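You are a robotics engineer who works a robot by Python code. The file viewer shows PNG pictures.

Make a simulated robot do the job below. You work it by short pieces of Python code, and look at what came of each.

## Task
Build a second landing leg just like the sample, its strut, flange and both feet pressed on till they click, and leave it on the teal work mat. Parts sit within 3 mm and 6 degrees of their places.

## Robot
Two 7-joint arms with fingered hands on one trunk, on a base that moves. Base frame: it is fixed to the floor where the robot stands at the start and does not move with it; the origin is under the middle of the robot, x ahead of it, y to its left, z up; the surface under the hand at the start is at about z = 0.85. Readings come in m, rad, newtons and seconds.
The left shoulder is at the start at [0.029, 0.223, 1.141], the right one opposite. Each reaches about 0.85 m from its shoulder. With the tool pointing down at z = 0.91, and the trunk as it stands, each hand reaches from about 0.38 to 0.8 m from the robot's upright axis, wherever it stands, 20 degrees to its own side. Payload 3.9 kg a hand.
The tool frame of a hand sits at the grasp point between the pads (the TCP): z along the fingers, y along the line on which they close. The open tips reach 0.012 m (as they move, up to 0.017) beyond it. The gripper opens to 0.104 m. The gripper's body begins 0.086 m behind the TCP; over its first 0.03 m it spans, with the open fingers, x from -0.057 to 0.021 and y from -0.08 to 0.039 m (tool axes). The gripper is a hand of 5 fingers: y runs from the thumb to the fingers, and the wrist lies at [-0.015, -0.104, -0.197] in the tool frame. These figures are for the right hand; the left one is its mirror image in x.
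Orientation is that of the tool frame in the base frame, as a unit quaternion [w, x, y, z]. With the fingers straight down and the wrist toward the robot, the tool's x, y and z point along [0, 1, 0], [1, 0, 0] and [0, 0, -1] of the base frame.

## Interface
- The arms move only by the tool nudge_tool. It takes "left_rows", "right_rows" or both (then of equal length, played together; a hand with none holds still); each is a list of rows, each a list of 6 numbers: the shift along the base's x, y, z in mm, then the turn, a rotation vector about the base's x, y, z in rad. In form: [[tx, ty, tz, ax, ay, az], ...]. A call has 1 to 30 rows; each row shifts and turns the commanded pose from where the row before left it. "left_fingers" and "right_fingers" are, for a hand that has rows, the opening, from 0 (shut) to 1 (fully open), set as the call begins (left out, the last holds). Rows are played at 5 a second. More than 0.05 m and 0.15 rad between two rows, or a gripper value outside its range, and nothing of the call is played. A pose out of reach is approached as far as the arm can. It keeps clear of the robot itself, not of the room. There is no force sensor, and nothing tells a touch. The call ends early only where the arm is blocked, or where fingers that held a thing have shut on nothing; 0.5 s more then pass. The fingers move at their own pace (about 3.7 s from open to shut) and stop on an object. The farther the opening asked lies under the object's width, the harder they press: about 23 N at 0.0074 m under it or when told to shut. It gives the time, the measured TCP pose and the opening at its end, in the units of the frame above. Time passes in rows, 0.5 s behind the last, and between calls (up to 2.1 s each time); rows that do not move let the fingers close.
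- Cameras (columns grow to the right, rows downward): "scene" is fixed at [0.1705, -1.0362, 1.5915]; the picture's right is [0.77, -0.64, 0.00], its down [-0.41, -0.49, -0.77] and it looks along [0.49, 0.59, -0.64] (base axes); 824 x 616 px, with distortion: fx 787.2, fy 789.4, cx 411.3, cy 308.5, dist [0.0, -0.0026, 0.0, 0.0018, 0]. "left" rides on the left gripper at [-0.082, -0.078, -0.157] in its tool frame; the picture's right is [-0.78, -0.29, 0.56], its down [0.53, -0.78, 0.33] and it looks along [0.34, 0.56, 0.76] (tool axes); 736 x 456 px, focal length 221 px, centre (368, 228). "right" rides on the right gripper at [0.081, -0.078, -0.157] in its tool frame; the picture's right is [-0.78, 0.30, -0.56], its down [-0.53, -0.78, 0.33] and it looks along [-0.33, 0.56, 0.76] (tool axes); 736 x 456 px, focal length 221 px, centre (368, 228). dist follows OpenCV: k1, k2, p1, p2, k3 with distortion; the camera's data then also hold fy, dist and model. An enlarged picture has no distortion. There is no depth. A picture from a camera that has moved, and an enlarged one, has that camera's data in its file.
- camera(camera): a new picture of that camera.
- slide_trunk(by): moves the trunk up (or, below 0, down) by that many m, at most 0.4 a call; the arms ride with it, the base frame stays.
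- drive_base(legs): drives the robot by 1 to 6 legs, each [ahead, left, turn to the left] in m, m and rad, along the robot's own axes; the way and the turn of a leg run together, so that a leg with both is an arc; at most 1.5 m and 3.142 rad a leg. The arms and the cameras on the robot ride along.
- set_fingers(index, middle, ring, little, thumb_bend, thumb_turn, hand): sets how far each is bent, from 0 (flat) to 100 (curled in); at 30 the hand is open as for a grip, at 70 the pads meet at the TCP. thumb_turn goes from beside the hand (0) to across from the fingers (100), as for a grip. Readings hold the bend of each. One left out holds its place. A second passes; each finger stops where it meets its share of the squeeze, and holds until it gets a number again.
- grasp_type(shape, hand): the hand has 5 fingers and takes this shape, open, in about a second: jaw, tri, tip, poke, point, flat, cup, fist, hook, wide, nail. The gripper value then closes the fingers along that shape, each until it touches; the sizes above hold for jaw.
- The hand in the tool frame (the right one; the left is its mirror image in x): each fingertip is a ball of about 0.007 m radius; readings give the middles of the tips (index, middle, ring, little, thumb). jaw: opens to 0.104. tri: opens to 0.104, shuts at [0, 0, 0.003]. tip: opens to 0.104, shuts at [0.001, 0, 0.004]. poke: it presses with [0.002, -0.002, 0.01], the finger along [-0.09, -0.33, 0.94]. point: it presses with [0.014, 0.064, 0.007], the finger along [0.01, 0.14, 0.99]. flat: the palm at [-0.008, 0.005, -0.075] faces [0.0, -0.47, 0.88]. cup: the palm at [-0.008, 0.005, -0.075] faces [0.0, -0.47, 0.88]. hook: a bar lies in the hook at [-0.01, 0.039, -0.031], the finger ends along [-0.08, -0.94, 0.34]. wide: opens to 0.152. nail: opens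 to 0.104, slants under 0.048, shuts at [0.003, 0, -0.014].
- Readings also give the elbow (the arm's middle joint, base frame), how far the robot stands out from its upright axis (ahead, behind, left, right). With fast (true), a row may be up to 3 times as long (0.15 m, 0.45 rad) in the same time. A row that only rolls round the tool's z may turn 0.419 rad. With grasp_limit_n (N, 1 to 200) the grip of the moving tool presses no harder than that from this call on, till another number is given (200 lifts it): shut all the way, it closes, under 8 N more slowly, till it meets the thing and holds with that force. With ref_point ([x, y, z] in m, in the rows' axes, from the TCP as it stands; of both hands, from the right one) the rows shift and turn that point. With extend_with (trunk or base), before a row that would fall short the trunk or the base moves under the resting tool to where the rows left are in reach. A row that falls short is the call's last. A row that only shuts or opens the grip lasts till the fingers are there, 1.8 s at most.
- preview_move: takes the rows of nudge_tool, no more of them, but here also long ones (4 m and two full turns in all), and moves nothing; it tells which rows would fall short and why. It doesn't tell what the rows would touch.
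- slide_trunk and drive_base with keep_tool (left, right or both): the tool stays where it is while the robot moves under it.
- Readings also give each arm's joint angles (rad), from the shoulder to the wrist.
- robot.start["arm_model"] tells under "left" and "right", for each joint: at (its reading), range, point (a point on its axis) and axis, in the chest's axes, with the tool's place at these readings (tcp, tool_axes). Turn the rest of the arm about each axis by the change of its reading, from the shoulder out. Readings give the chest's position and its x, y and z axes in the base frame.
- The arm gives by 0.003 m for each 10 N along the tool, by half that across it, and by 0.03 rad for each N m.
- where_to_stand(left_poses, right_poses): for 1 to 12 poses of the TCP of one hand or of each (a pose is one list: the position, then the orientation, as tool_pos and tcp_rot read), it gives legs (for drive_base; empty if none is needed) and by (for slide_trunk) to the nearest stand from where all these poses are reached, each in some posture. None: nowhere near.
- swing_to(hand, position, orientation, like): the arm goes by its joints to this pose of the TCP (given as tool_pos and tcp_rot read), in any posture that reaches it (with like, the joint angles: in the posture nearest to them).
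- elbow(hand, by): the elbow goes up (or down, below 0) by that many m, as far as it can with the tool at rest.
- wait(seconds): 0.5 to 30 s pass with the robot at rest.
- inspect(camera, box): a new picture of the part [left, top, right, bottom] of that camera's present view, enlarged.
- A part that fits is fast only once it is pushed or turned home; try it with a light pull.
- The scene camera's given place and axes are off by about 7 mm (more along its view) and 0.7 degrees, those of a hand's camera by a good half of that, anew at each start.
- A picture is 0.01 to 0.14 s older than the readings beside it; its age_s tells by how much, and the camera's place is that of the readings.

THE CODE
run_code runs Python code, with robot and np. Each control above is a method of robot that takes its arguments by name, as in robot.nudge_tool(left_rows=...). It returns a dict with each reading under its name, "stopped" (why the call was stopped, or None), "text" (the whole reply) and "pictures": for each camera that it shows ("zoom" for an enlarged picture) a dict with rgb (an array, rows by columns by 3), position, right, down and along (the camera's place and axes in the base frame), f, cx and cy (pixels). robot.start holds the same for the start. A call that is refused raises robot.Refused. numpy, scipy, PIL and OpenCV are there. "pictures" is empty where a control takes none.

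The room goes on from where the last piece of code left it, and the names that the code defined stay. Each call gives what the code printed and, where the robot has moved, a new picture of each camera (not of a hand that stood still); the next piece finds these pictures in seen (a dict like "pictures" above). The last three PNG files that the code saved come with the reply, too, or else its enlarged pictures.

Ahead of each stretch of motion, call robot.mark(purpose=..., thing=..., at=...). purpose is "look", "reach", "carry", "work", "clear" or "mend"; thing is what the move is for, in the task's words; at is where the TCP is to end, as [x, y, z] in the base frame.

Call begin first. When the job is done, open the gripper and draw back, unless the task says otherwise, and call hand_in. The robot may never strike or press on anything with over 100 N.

Request:
begin()

```text
The code runs in /workdir/runs/start0.
t: 0.0
left_tool_pos: [0.5001, -0.0663, 1.1283]
left_tcp_rot: [-0.001, 0.707, 0.707, 0.0]
left_gripper_width: 0.1037
left_shape: jaw
left_bend: [30.0, 30.0, 30.0, 30.0, 30.0, 97.0]
left_fingertips: [[-0.0063, 0.0575, 0.0025], [0.0111, 0.0589, 0.0041], [0.0285, 0.0597, -0.0003], [0.0433, 0.0564, -0.0188], [0.0005, -0.059, 0.0024]]
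left_joint angles: [1.82, 0.068, -1.199, 1.484, 1.066, -1.829, 1.262]
left_elbow: [0.351, 0.2292, 1.2106]
right_tool_pos: [0.3307, -0.4066, 1.1284]
right_tcp_rot: [0.0, 0.707, 0.707, -0.001]
right_gripper_width: 0.1037
right_shape: jaw
right_bend: [30.0, 30.0, 30.0, 30.0, 30.0, 97.0]
right_fingertips: [[0.0058, 0.0578, 0.0026], [-0.0104, 0.0596, 0.0052], [-0.0284, 0.0594, 0.0004], [-0.0429, 0.0575, -0.0184], [0.0006, -0.0586, 0.0016]]
right_joint angles: [0.286, 1.447, 0.604, 2.157, 1.573, -1.78, 0.525]
right_elbow: [0.0527, -0.5512, 1.1168]
trunk travel left (down, up): [-0.259, 0.133]
robot x, y, heading: [0.0002, -0.0033, -0.004]
stands out: [0.576, 0.39, 0.291, 0.621]
chest position: [-0.0096, -0.0028, 1.1432]
chest axes: [[0.9979, 0.0002, -0.0655], [0.0, 1.0, 0.0023], [0.0655, -0.0023, 0.9978]]
at 0 s; pictures: scene, right, left
```

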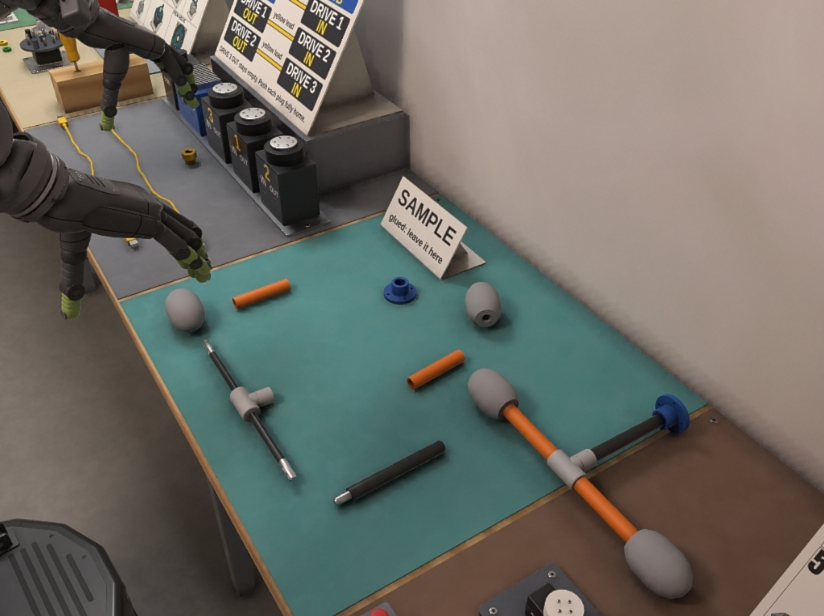

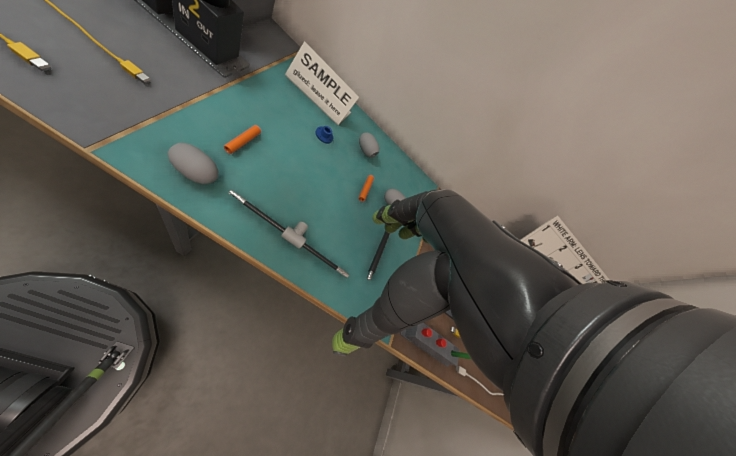

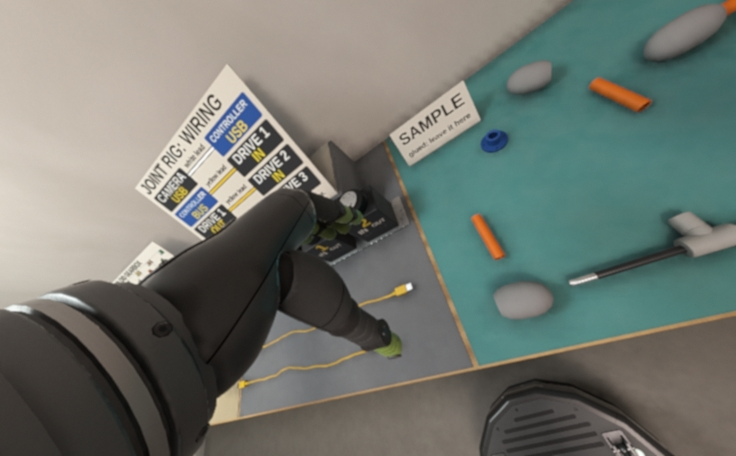

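```python
import pickle, cv2
from PIL import Image
print(robot.start.keys())
print(robot.start['arm_model'])
for k,p in robot.start['pictures'].items():
    print(k,{a:b for a,b in p.items() if a!='rgb'})
Z={}
def zoom(cam,box,name):
    r=robot.inspect(camera=cam,box=box)
    p=r['pictures']['zoom']; Z[name]=p
    Image.fromarray(p['rgb']).save(name+'.png')
    return p
p=zoom('scene',[440,340,720,610],'sample')
print({a:b for a,b in p.items() if a!='rgb'},p['rgb'].shape)
zoom('scene',[150,260,350,500],'bar')
zoom('scene',[320,250,520,520],'parts')
```

```text
dict_keys(['stopped', 'text', 't', 'left_tool_pos', 'left_tcp_rot', 'left_gripper_width', 'left_shape', 'left_bend', 'left_fingertips', 'left_joint angles', 'left_elbow', 'right_tool_pos', 'right_tcp_rot', 'right_gripper_width', 'right_shape', 'right_bend', 'right_fingertips', 'right_joint angles', 'right_elbow', 'trunk travel left (down, up)', 'robot x, y, heading', 'stands out', 'chest position', 'chest axes', 'pictures', 'arm_model'])
{'left': {'at': [1.82108, 0.06859, -1.19974, 1.48266, 1.0664, -1.82945, 1.261], 'range': [[-1.15192, 2.96706], [-0.40143, 2.56563], [-2.56563, 2.56563], [0.03491, 2.51327], [-2.86234, 2.86234], [-2.00713, 2.00713], [-3.00197, 3.00197]], 'point': [[0.0392, 0.1561, 0.0002], [0.0392, 0.2256, 0.0001], [0.1342, 0.2324, 0.0244], [0.3552, 0.2297, 0.0886], [0.38, 0.1437, 0.1306], [0.3917, -0.0453, 0.2106], [0.4276, -0.0455, 0.169]], 'axis': [[-0.0001, -1.0, 0.0023], [-0.2484, 0.0022, 0.9687], [-0.9664, -0.069, -0.2476], [0.2555, -0.3637, -0.8958], [-0.0569, 0.9193, -0.3895], [-0.7214, -0.3075, -0.6204], [-0.6527, 0.0025, 0.7577]], 'slides': [False, False, False, False, False, False, False], 'tcp': [0.5088, -0.061, 0.0207], 'tool_axes': [[-0.0005, 1.0, -0.0037], [0.9979, 0.0008, 0.0653],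 [0.0653, -0.0037, -0.9979]]}, 'right': {'at': [0.28606, 1.4474, 0.60406, 2.15758, 1.57341, -1.78076, 0.52465], 'range': [[-1.15192, 2.96706], [-0.40143, 2.56563], [-2.56563, 2.56563], [0.03491, 2.51327], [-2.86234, 2.86234], [-2.00713, 2.00713], [-3.00197, 3.00197]], 'point': [[0.0391, -0.1509, 0.0009], [0.0391, -0.2205, 0.0011], [0.0425, -0.318, -0.0103], [0.0631, -0.547, -0.0214], [0.1196, -0.5166, 0.0538], [0.2235, -0.4153, 0.1994], [0.2594, -0.4155, 0.1578]], 'axis': [[-0.0001, -1.0, 0.0023], [-0.9592, -0.0005, -0.2829], [0.0347, -0.9927, -0.1159], [-0.7758, -0.0998, 0.623], [0.5054, 0.4927, 0.7084], [0.3796, -0.8642, 0.3302], [0.6526, -0.0028, -0.7577]], 'slides': [False, False, False, False, False, False, False], 'tcp': [0.3406, -0.401, 0.0094], 'tool_axes': [[-0.0001, 1.0, -0.0038], [0.9979, 0.0003, 0.0651], [0.0651, -0.0038, -0.9979]]}}
scene {'position': array([ 0.1705, -1.0362,  1.5915]), 'right': array([ 0.77  , -0.6381,  0.    ]), 'down': array([-0.4072, -0.4914, -0.7699]), 'along': array([ 0.4913,  0.5928, -0.6382]), 'f': 787.2, 'cx': 411.3, 'cy': 308.5, 'fy': 789.4, 'dist': array([ 0.    , -0.0026,  0.    ,  0.0018,  0.    ]), 'model': 'radial', 'age_s': 0.118}
right {'position': array([ 0.2534, -0.326 ,  1.2844]), 'right': array([ 0.2964, -0.7757,  0.5571]), 'down': array([-0.7758, -0.5357, -0.3333]), 'along': array([ 0.5571, -0.3335, -0.7606]), 'f': 221.3, 'cx': 368.0, 'cy': 228.0, 'age_s': 0.103}
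left {'position': array([ 0.4224, -0.1483,  1.2859]), 'right': array([-0.2948, -0.7761, -0.5575]), 'down': array([-0.7783,  0.5336, -0.3312]), 'along': array([ 0.5544,  0.3363, -0.7613]), 'f': 221.3, 'cx': 368.0, 'cy': 228.0, 'age_s': 0.091}
{'position': array([ 0.1705, -1.0362,  1.5915]), 'right': array([ 0.77  , -0.6381,  0.    ]), 'down': array([-0.4072, -0.4914, -0.7699]), 'along': array([ 0.4913,  0.5928, -0.6382]), 'f': 1792.6, 'cx': 28.7, 'cy': -71.5, 'age_s': 0.118} (613, 824, 3)
at 0 s; pictures: sample.png, bar.png, parts.png
```

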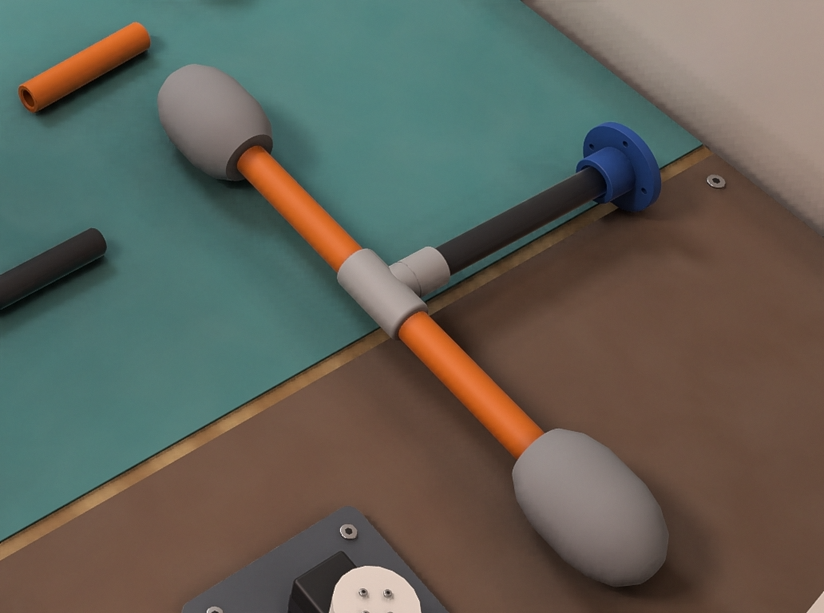

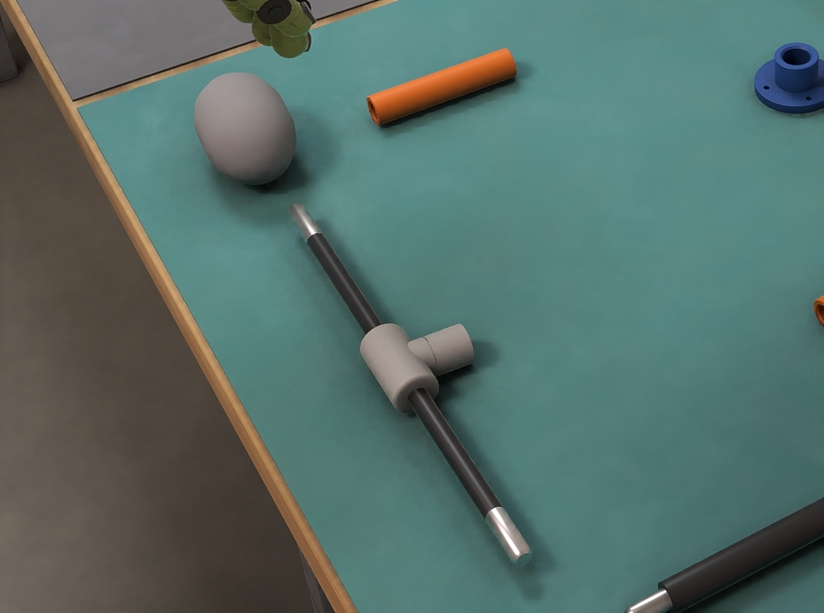

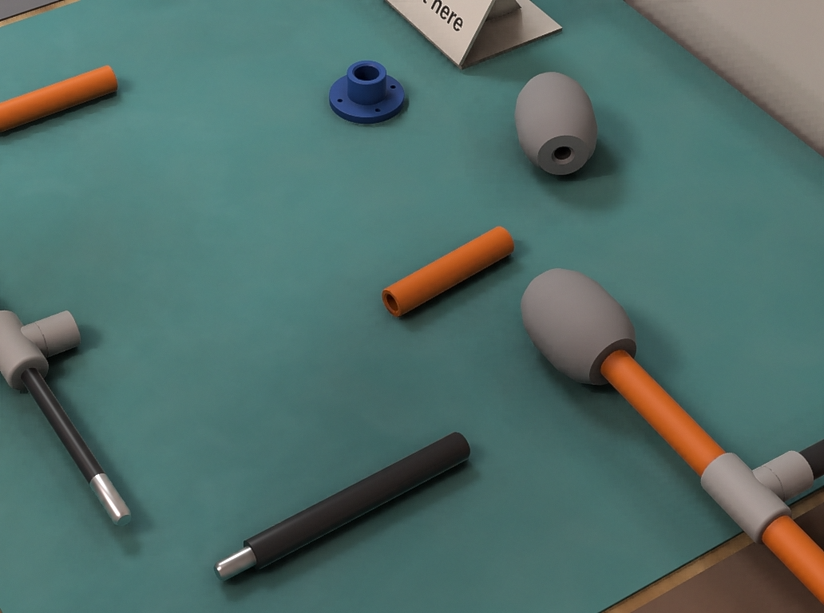

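```python
zoom('scene',[180,325,317,427],'s_bar1')
zoom('scene',[210,385,347,487],'s_bar2')
zoom('scene',[320,420,457,522],'s_strut')
```

```text
at 0 s; pictures: s_bar1.png, s_bar2.png, s_strut.png
```

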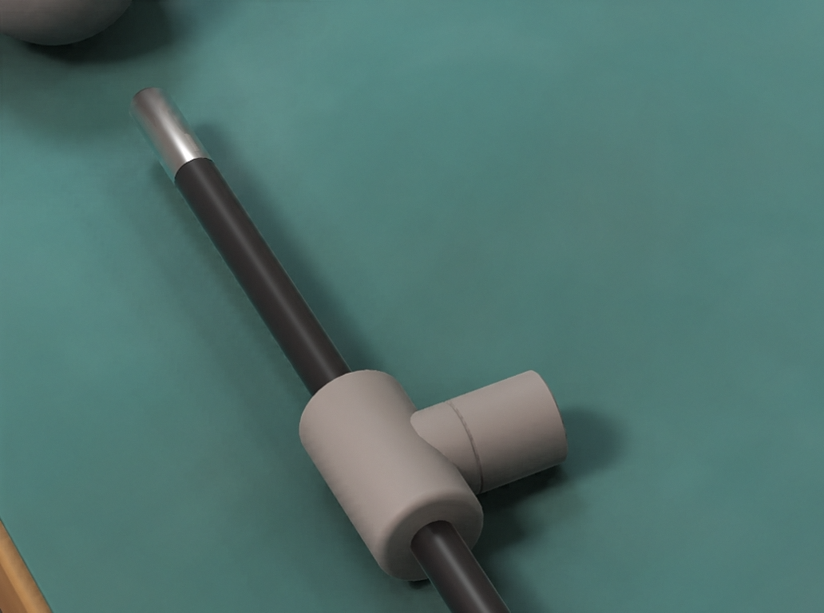

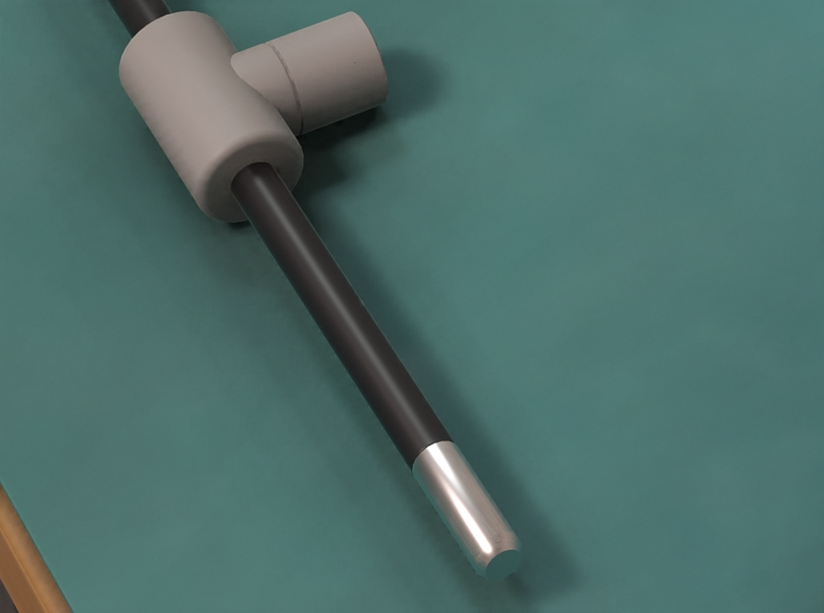

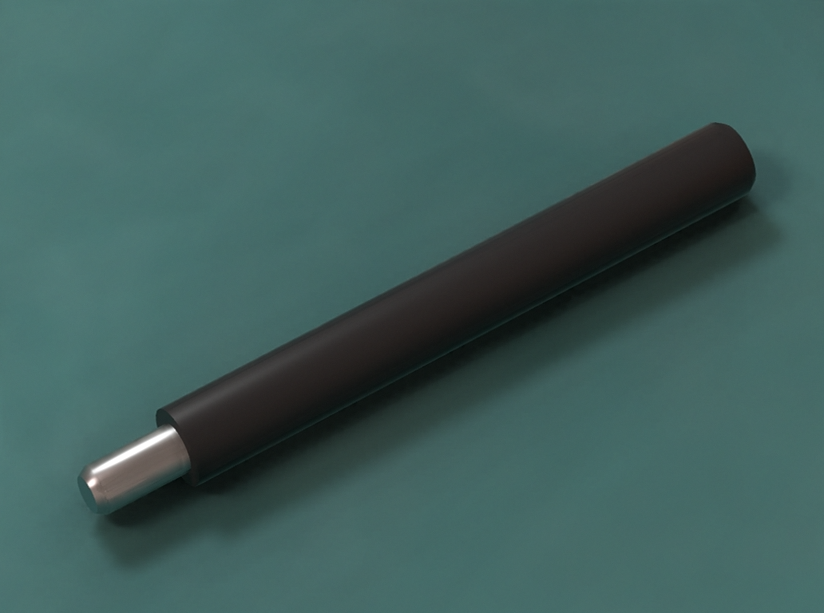

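```python
zoom('scene',[375,250,512,352],'s_fl')
zoom('scene',[160,255,297,357],'s_foot1')
zoom('scene',[395,330,532,432],'s_sl2')
```

```text
at 0 s; pictures: s_fl.png, s_foot1.png, s_sl2.png
```

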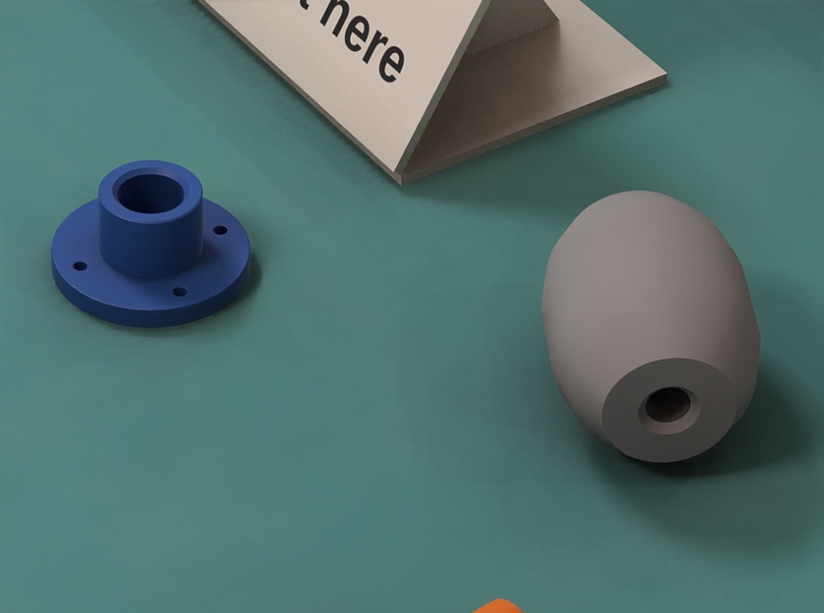

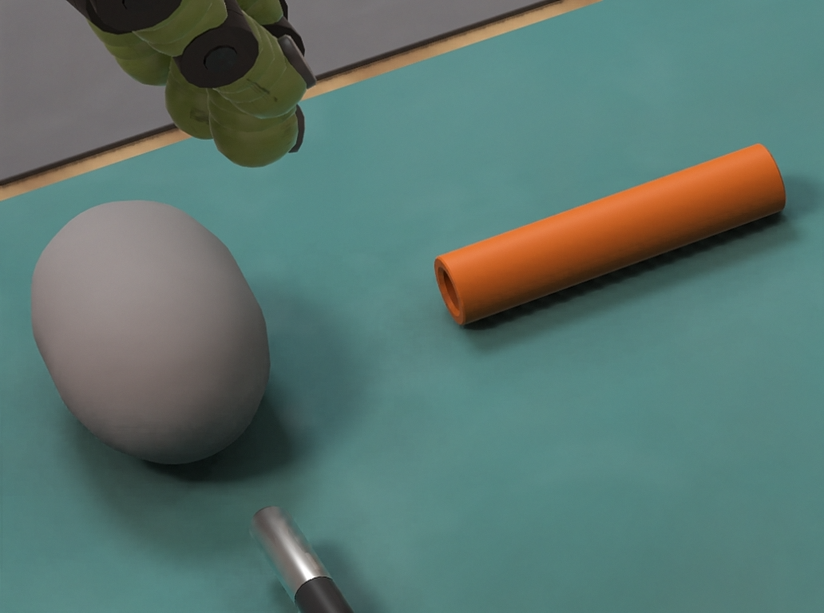

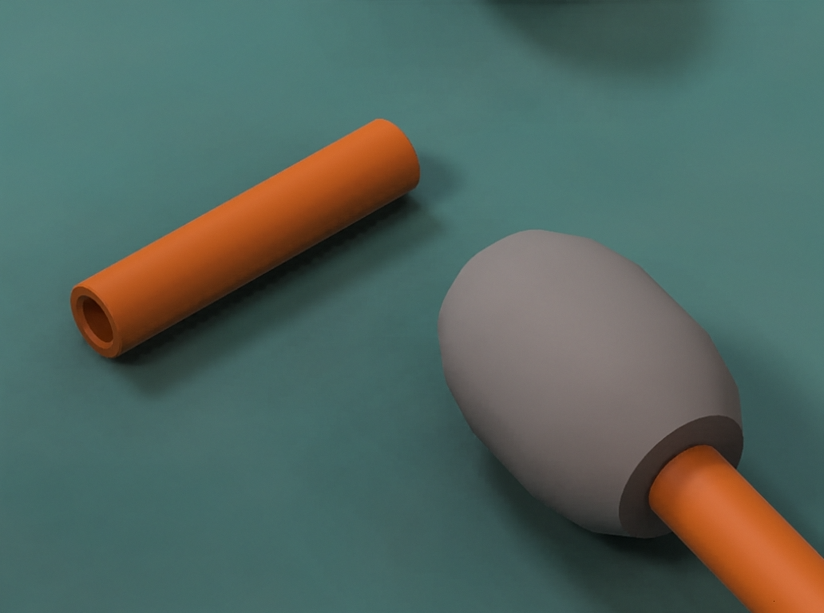

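```python
zoom('left',[450,195,650,335],'l_foot1')
zoom('left',[560,190,736,300],'l_bar')
zoom('left',[465,40,665,165],'l_fl')
```

```text
at 0 s; pictures: l_foot1.png, l_bar.png, l_fl.png
```

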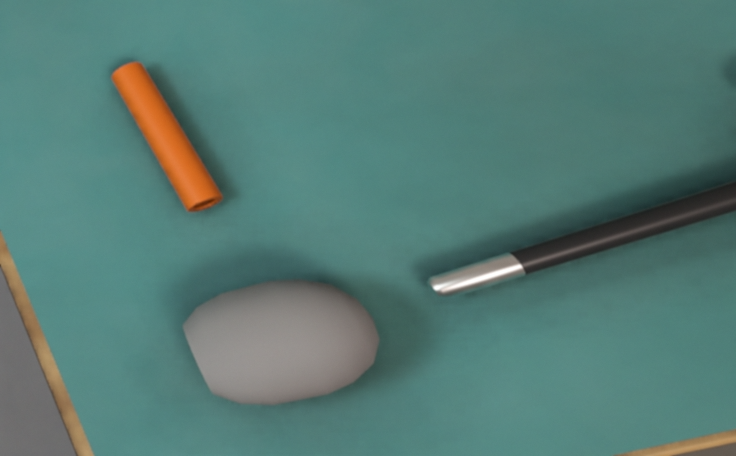

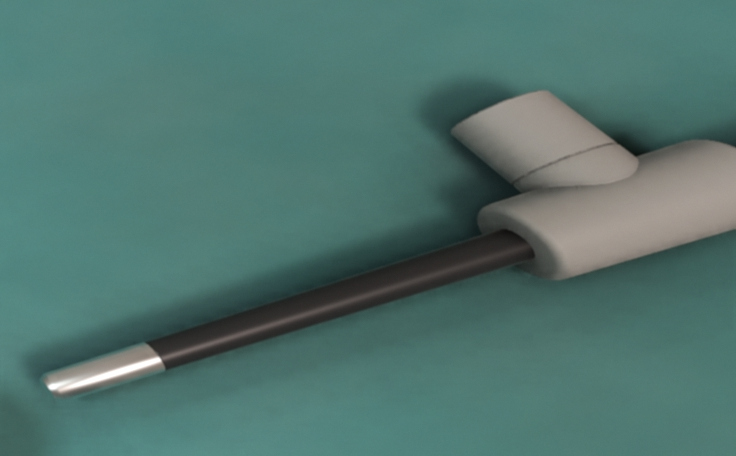

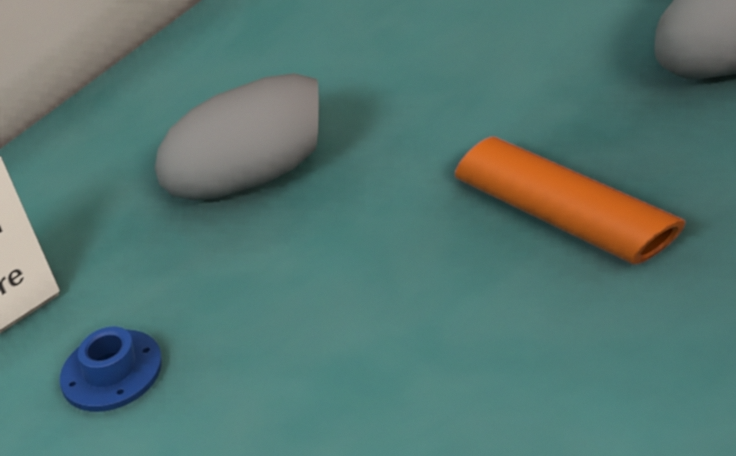

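```python
zoom('right',[155,115,285,200],'r_foot1')
zoom('right',[220,180,400,290],'r_bar')
zoom('right',[290,115,440,210],'r_fl')
```

```text
at 0 s; pictures: r_foot1.png, r_bar.png, r_fl.png
```

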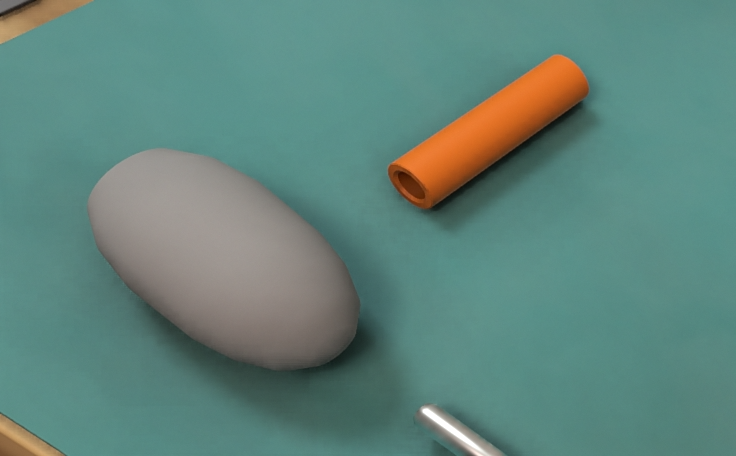

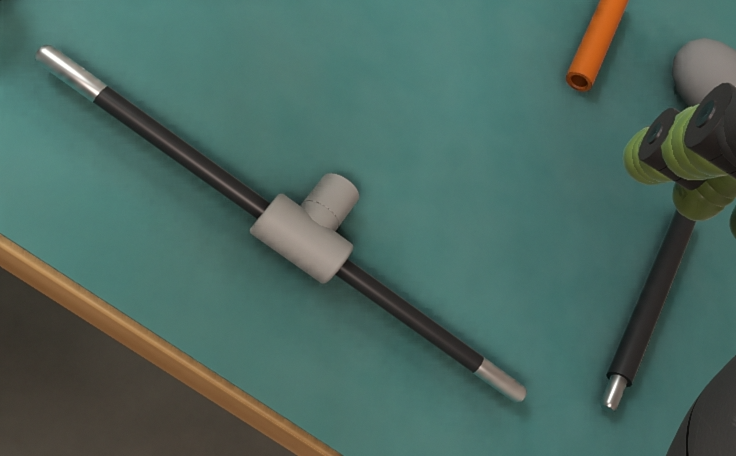

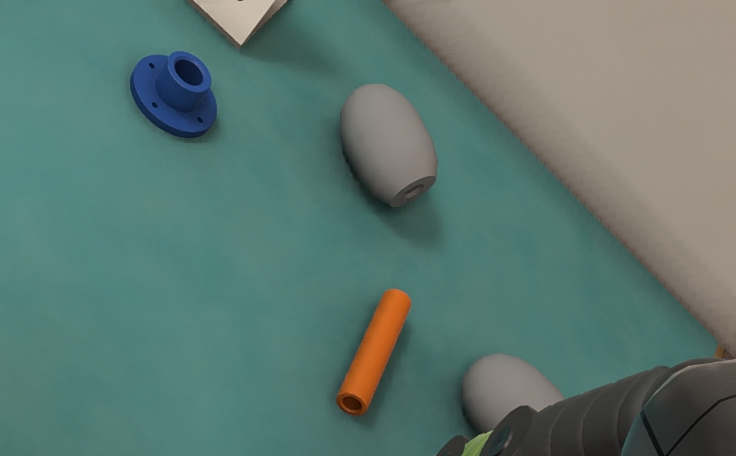

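```python
from scipy.spatial.transform import Rotation as Rot
from scipy.optimize import least_squares
np.set_printoptions(precision=4,suppress=True,linewidth=160)
def ray(p,uv):
    d=p['along']+p['right']*(uv[0]-p['cx'])/p['f']+p['down']*(uv[1]-p['cy'])/p.get('fy',p['f'])
    return np.array(p['position']),d/np.linalg.norm(d)
def proj(p,X):
    X=np.atleast_2d(X)-p['position']
    z=X@p['along']
    return np.stack([p['cx']+p['f']*(X@p['right'])/z,p['cy']+p.get('fy',p['f'])*(X@p['down'])/z],-1)
def tri(obs):
    A=np.zeros((3,3));b=np.zeros(3);rs=[]
    for n,uv in obs:
        o,d=ray(Z[n] if isinstance(n,str) else n,uv);M=np.eye(3)-np.outer(d,d);A+=M;b+=M@o;rs.append((o,M))
    X=np.linalg.solve(A,b)
    return X,np.array([np.linalg.norm(M@(X-o)) for o,M in rs])
def onz(n,uv,z):
    o,d=ray(Z[n] if isinstance(n,str) else n,uv);return o+d*(z-o[2])/d[2]
F={
'barA_j':[('s_bar1',(193,170)),('l_bar',(156,357)),('r_bar',(100,94))],
'barB_j':[('s_bar2',(433,457)),('r_bar',(480,366))],
'barB_tip':[('s_bar2',(503,565)),('r_bar',(522,396))],
'fl_top':[('s_fl',(150,190)),('l_fl',(104,346)),('r_fl',(189,72))],
'fl_h1':[('s_fl',(80,266)),('l_fl',(72,384)),('r_fl',(155,105))],
'fl_h2':[('s_fl',(179,292)),('r_fl',(200,120))],
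'sl1_near':[('s_foot1',(450,290)),('l_foot1',(205,204)),('r_foot1',(409,185))],
'sl2_near':[('s_sl2',(96,321)),('l_fl',(660,242)),('r_fl',(351,403))],
'foot2_hole':[('s_fl',(669,410)),('r_fl',(414,191))],
'strut_tip':[('s_strut',(87,493)),('r_bar',(610,406))],
'sign':[('s_fl',(402,184)),('l_fl',(59,292)),('r_fl',(241,48))],
}
for k,v in F.items(): print(k,*tri(v))
```

```text
barA_j [ 0.4541 -0.2571  0.8592] [0.0091 0.0078 0.0029]
barB_j [ 0.432  -0.4788  0.8622] [0.0031 0.0031]
barB_tip [ 0.4295 -0.508   0.86  ] [0.0025 0.0025]
fl_top [ 0.7557 -0.2986  0.8594] [0.0046 0.0056 0.0012]
fl_h1 [ 0.7529 -0.2849  0.8322] [0.0046 0.008  0.0091]
fl_h2 [ 0.7523 -0.3179  0.843 ] [0.0014 0.0014]
sl1_near [ 0.5363 -0.1721  0.8495] [0.0096 0.0088 0.0019]
sl2_near [ 0.6371 -0.4677  0.8503] [0.0041 0.005  0.001 ]
foot2_hole [ 0.7993 -0.4451  0.8637] [0.0001 0.0001]
strut_tip [ 0.4501 -0.5618  0.8572] [0.0011 0.0011]
sign [ 0.8298 -0.3128  0.8353] [0.0027 0.0053 0.0027]
at 0 s; pictures: none, as the robot has not moved
```

```python
import time
def q2R(q): return Rot.from_quat([q[1],q[2],q[3],q[0]]).as_matrix()
def R2q(R):
    q=Rot.from_matrix(R).as_quat(); return [float(q[3]),float(q[0]),float(q[1]),float(q[2])]
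for n,p in Z.items():
    p['cam']={'l_':'left','r_':'right'}.get(n[:2],'scene'); p['st']=robot.start; p['stop']=0
STOP=0
def zoom(cam,box,name,save=True):
    r=robot.inspect(camera=cam,box=[int(round(b)) for b in box])
    p=r['pictures']['zoom']; p['cam']=cam; p['st']={k:v for k,v in r.items() if k!='pictures'}; p['stop']=STOP; Z[name]=p
    if save: Image.fromarray(p['rgb']).save(name+'.png')
    return p
def zat(cam,uv,name,k=6,save=False):
    W,H=(824,616) if cam=='scene' else (736,456)
    w,h=W/k,H/k
    l=np.clip(uv[0]-w/2,0,W-w);t=np.clip(uv[1]-h/2,0,H-h)
    return zoom(cam,[l,t,l+w,t+h],name,save)
t0=time.time()
zat('scene',(428,228),'s_sign',5.5,True);zat('right',(322,82),'r_sign',5,True);zat('left',(436,123),'l_sign',5,True)
zat('scene',(140,265),'s_corner');zat('right',(115,115),'r_corner',5);zat('left',(445,328),'l_corner',5)
zat('scene',(290,215),'s_rig');zat('right',(215,55),'r_rig');zat('left',(385,215),'l_rig')
zat('scene',(650,420),'s_sflange');zat('scene',(570,465),'s_stee');zat('scene',(655,560),'s_sfoot')
zat('scene',(70,290),'s_rthumb');zat('scene',(190,255),'s_rfing');zat('scene',(150,100),'s_lhand')
zat('right',(345,335),'r_thumb');zat('right',(395,218),'r_fing');zat('left',(388,343),'l_thumb');zat('left',(340,220),'l_fing')
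print(time.time()-t0, Z['l_fing']['st'])
```

```text
16.121806144714355 {'stopped': None, 'text': '6.00 times; it has an f, cx and cy of its own', '6.00 times; it has an f, cx and cy of its own': ''}
at 0 s; pictures: s_sign.png, r_sign.png, l_sign.png
```

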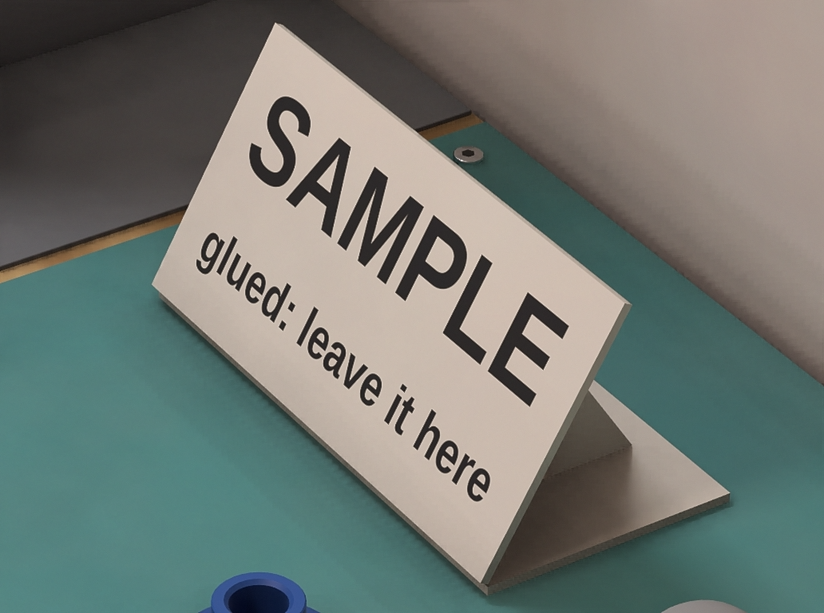

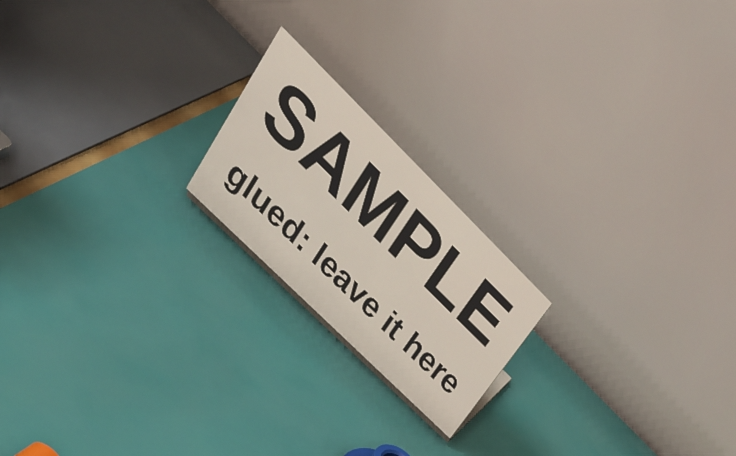

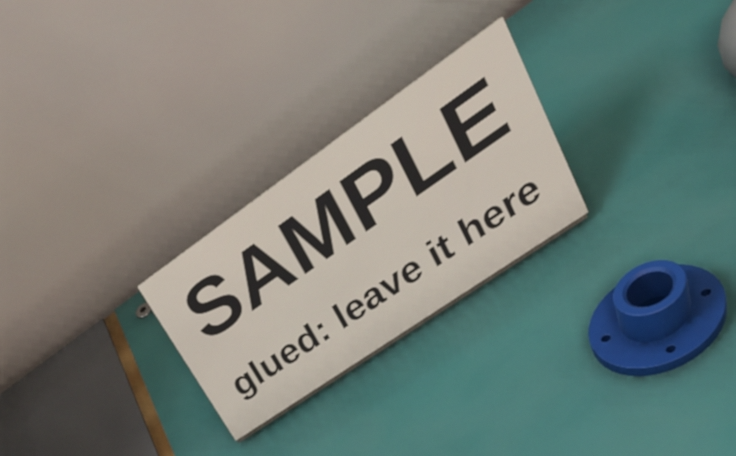

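```python
ST={k:v for k,v in robot.start.items() if k!='pictures'}
for p in Z.values(): p['st']=ST
def zoom(cam,box,name,save=True):
    r=robot.inspect(camera=cam,box=[int(round(b)) for b in box])
    p=r['pictures']['zoom']; p['cam']=cam; p['st']=ST; p['stop']=STOP; Z[name]=p
    if save: Image.fromarray(p['rgb']).save(name+'.png')
    return p
def show(*ns):
    for n in ns: Image.fromarray(Z[n]['rgb']).save(n+'.png')
show('s_corner','r_corner','l_corner')
```

```text
at 0 s; pictures: s_corner.png, r_corner.png, l_corner.png
```

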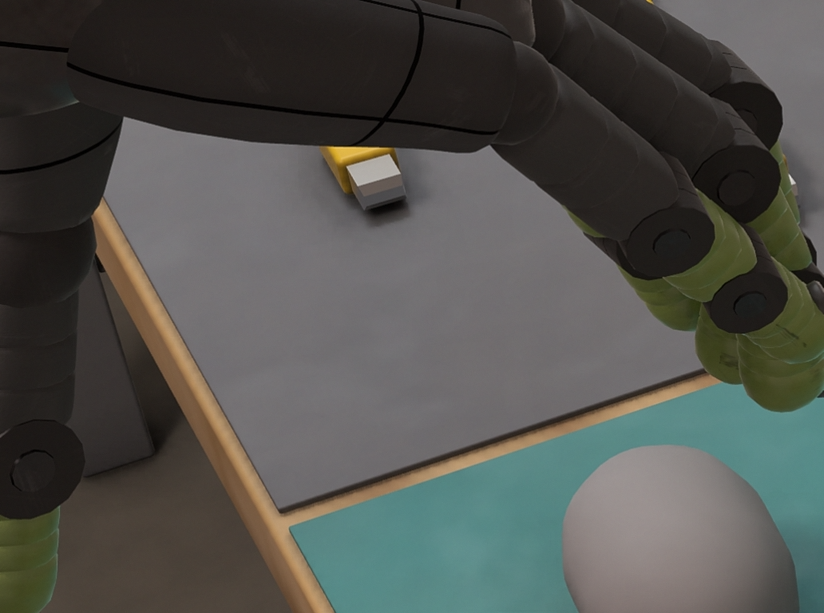

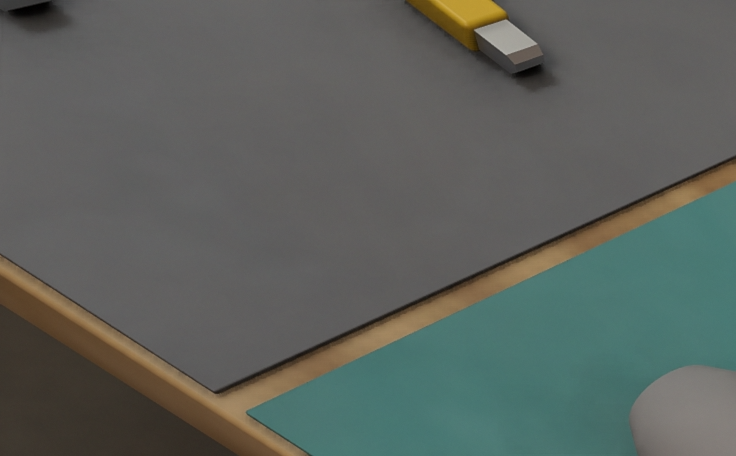

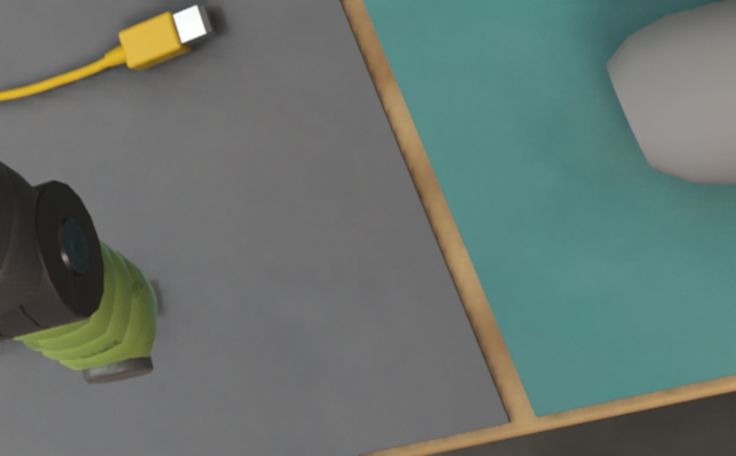

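```python
show('s_sflange','s_stee','s_sfoot')
```

```text
at 0 s; pictures: s_sflange.png, s_stee.png, s_sfoot.png
```

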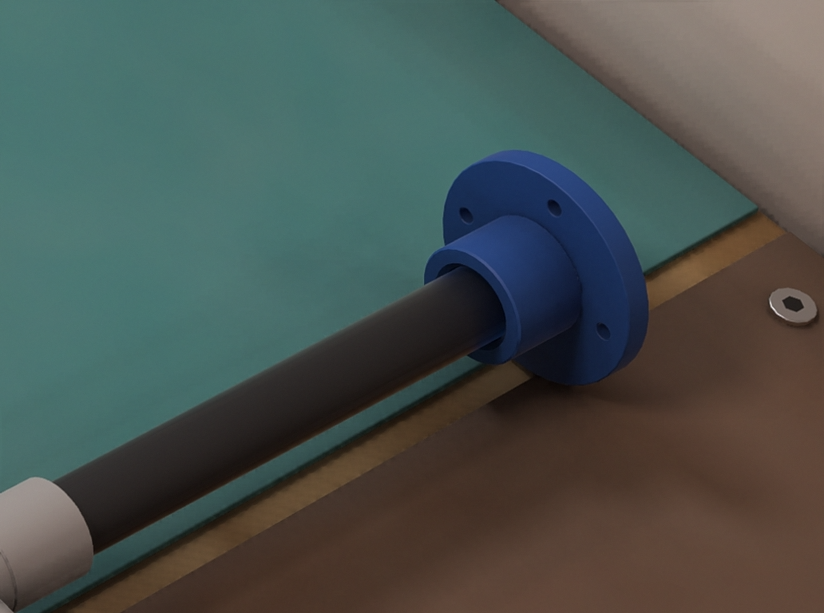

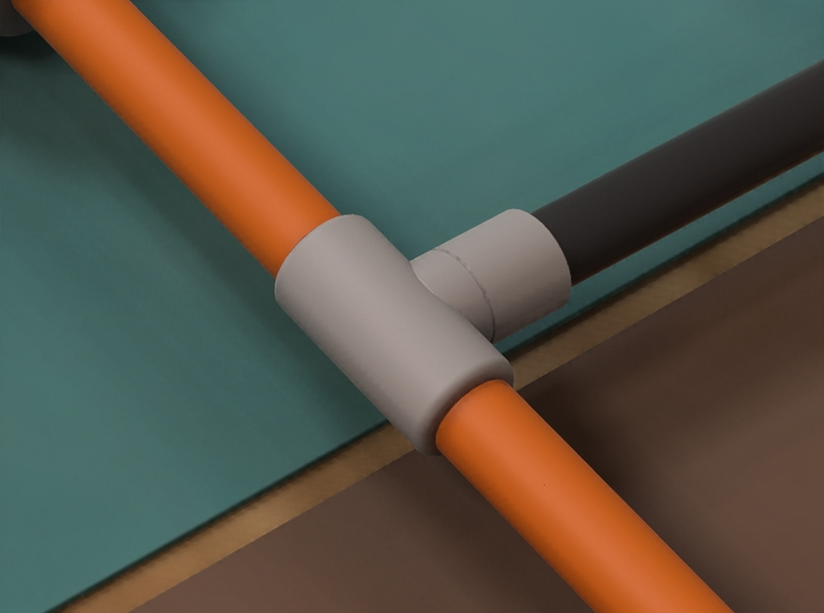

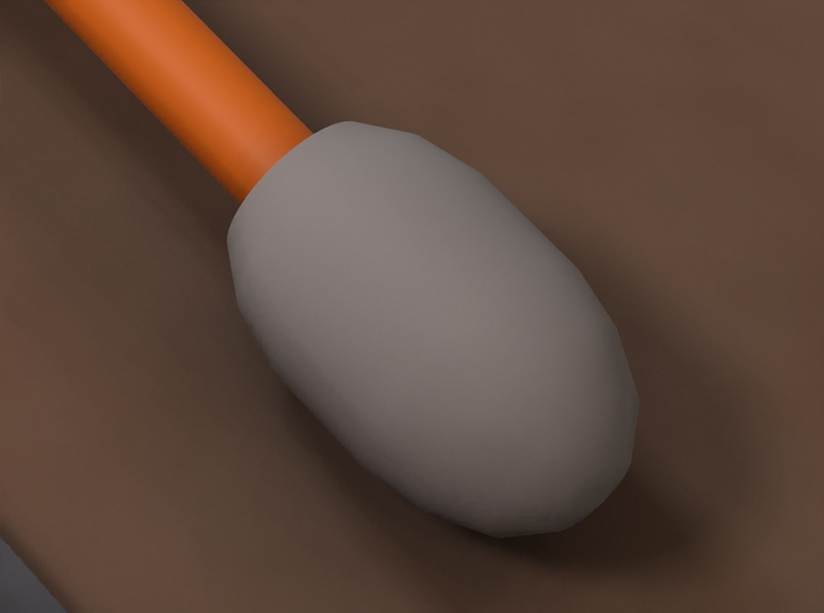

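```python
show('s_rig','r_rig','l_rig')
```

```text
at 0 s; pictures: s_rig.png, r_rig.png, l_rig.png
```

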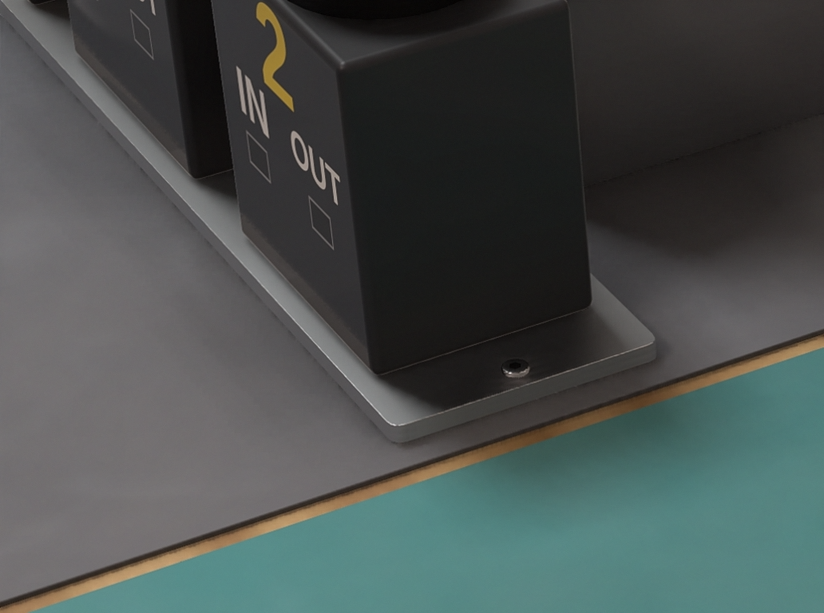

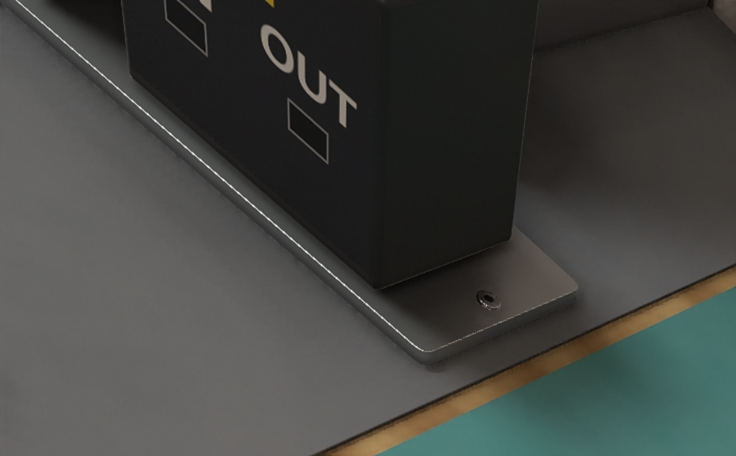

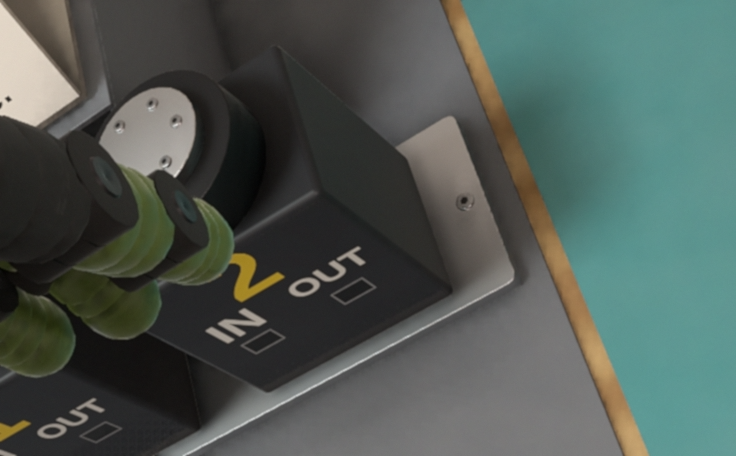

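```python
def tile(ns,name,cols=2):
    ims=[Z[n]['rgb'] if isinstance(n,str) else n for n in ns]
    H=max(i.shape[0] for i in ims);W=max(i.shape[1] for i in ims);rows=(len(ims)+cols-1)//cols
    o=np.zeros((H*rows,W*cols,3),np.uint8)
    for k,i in enumerate(ims): o[k//cols*H:k//cols*H+i.shape[0],k%cols*W:k%cols*W+i.shape[1]]=i
    Image.fromarray(o).save(name+'.png')
tile(['s_rthumb','s_rfing'],'t1');show('s_lhand');tile(['r_thumb','r_fing','l_thumb','l_fing'],'t2')
```

```text
at 0 s; pictures: t1.png, s_lhand.png, t2.png
```

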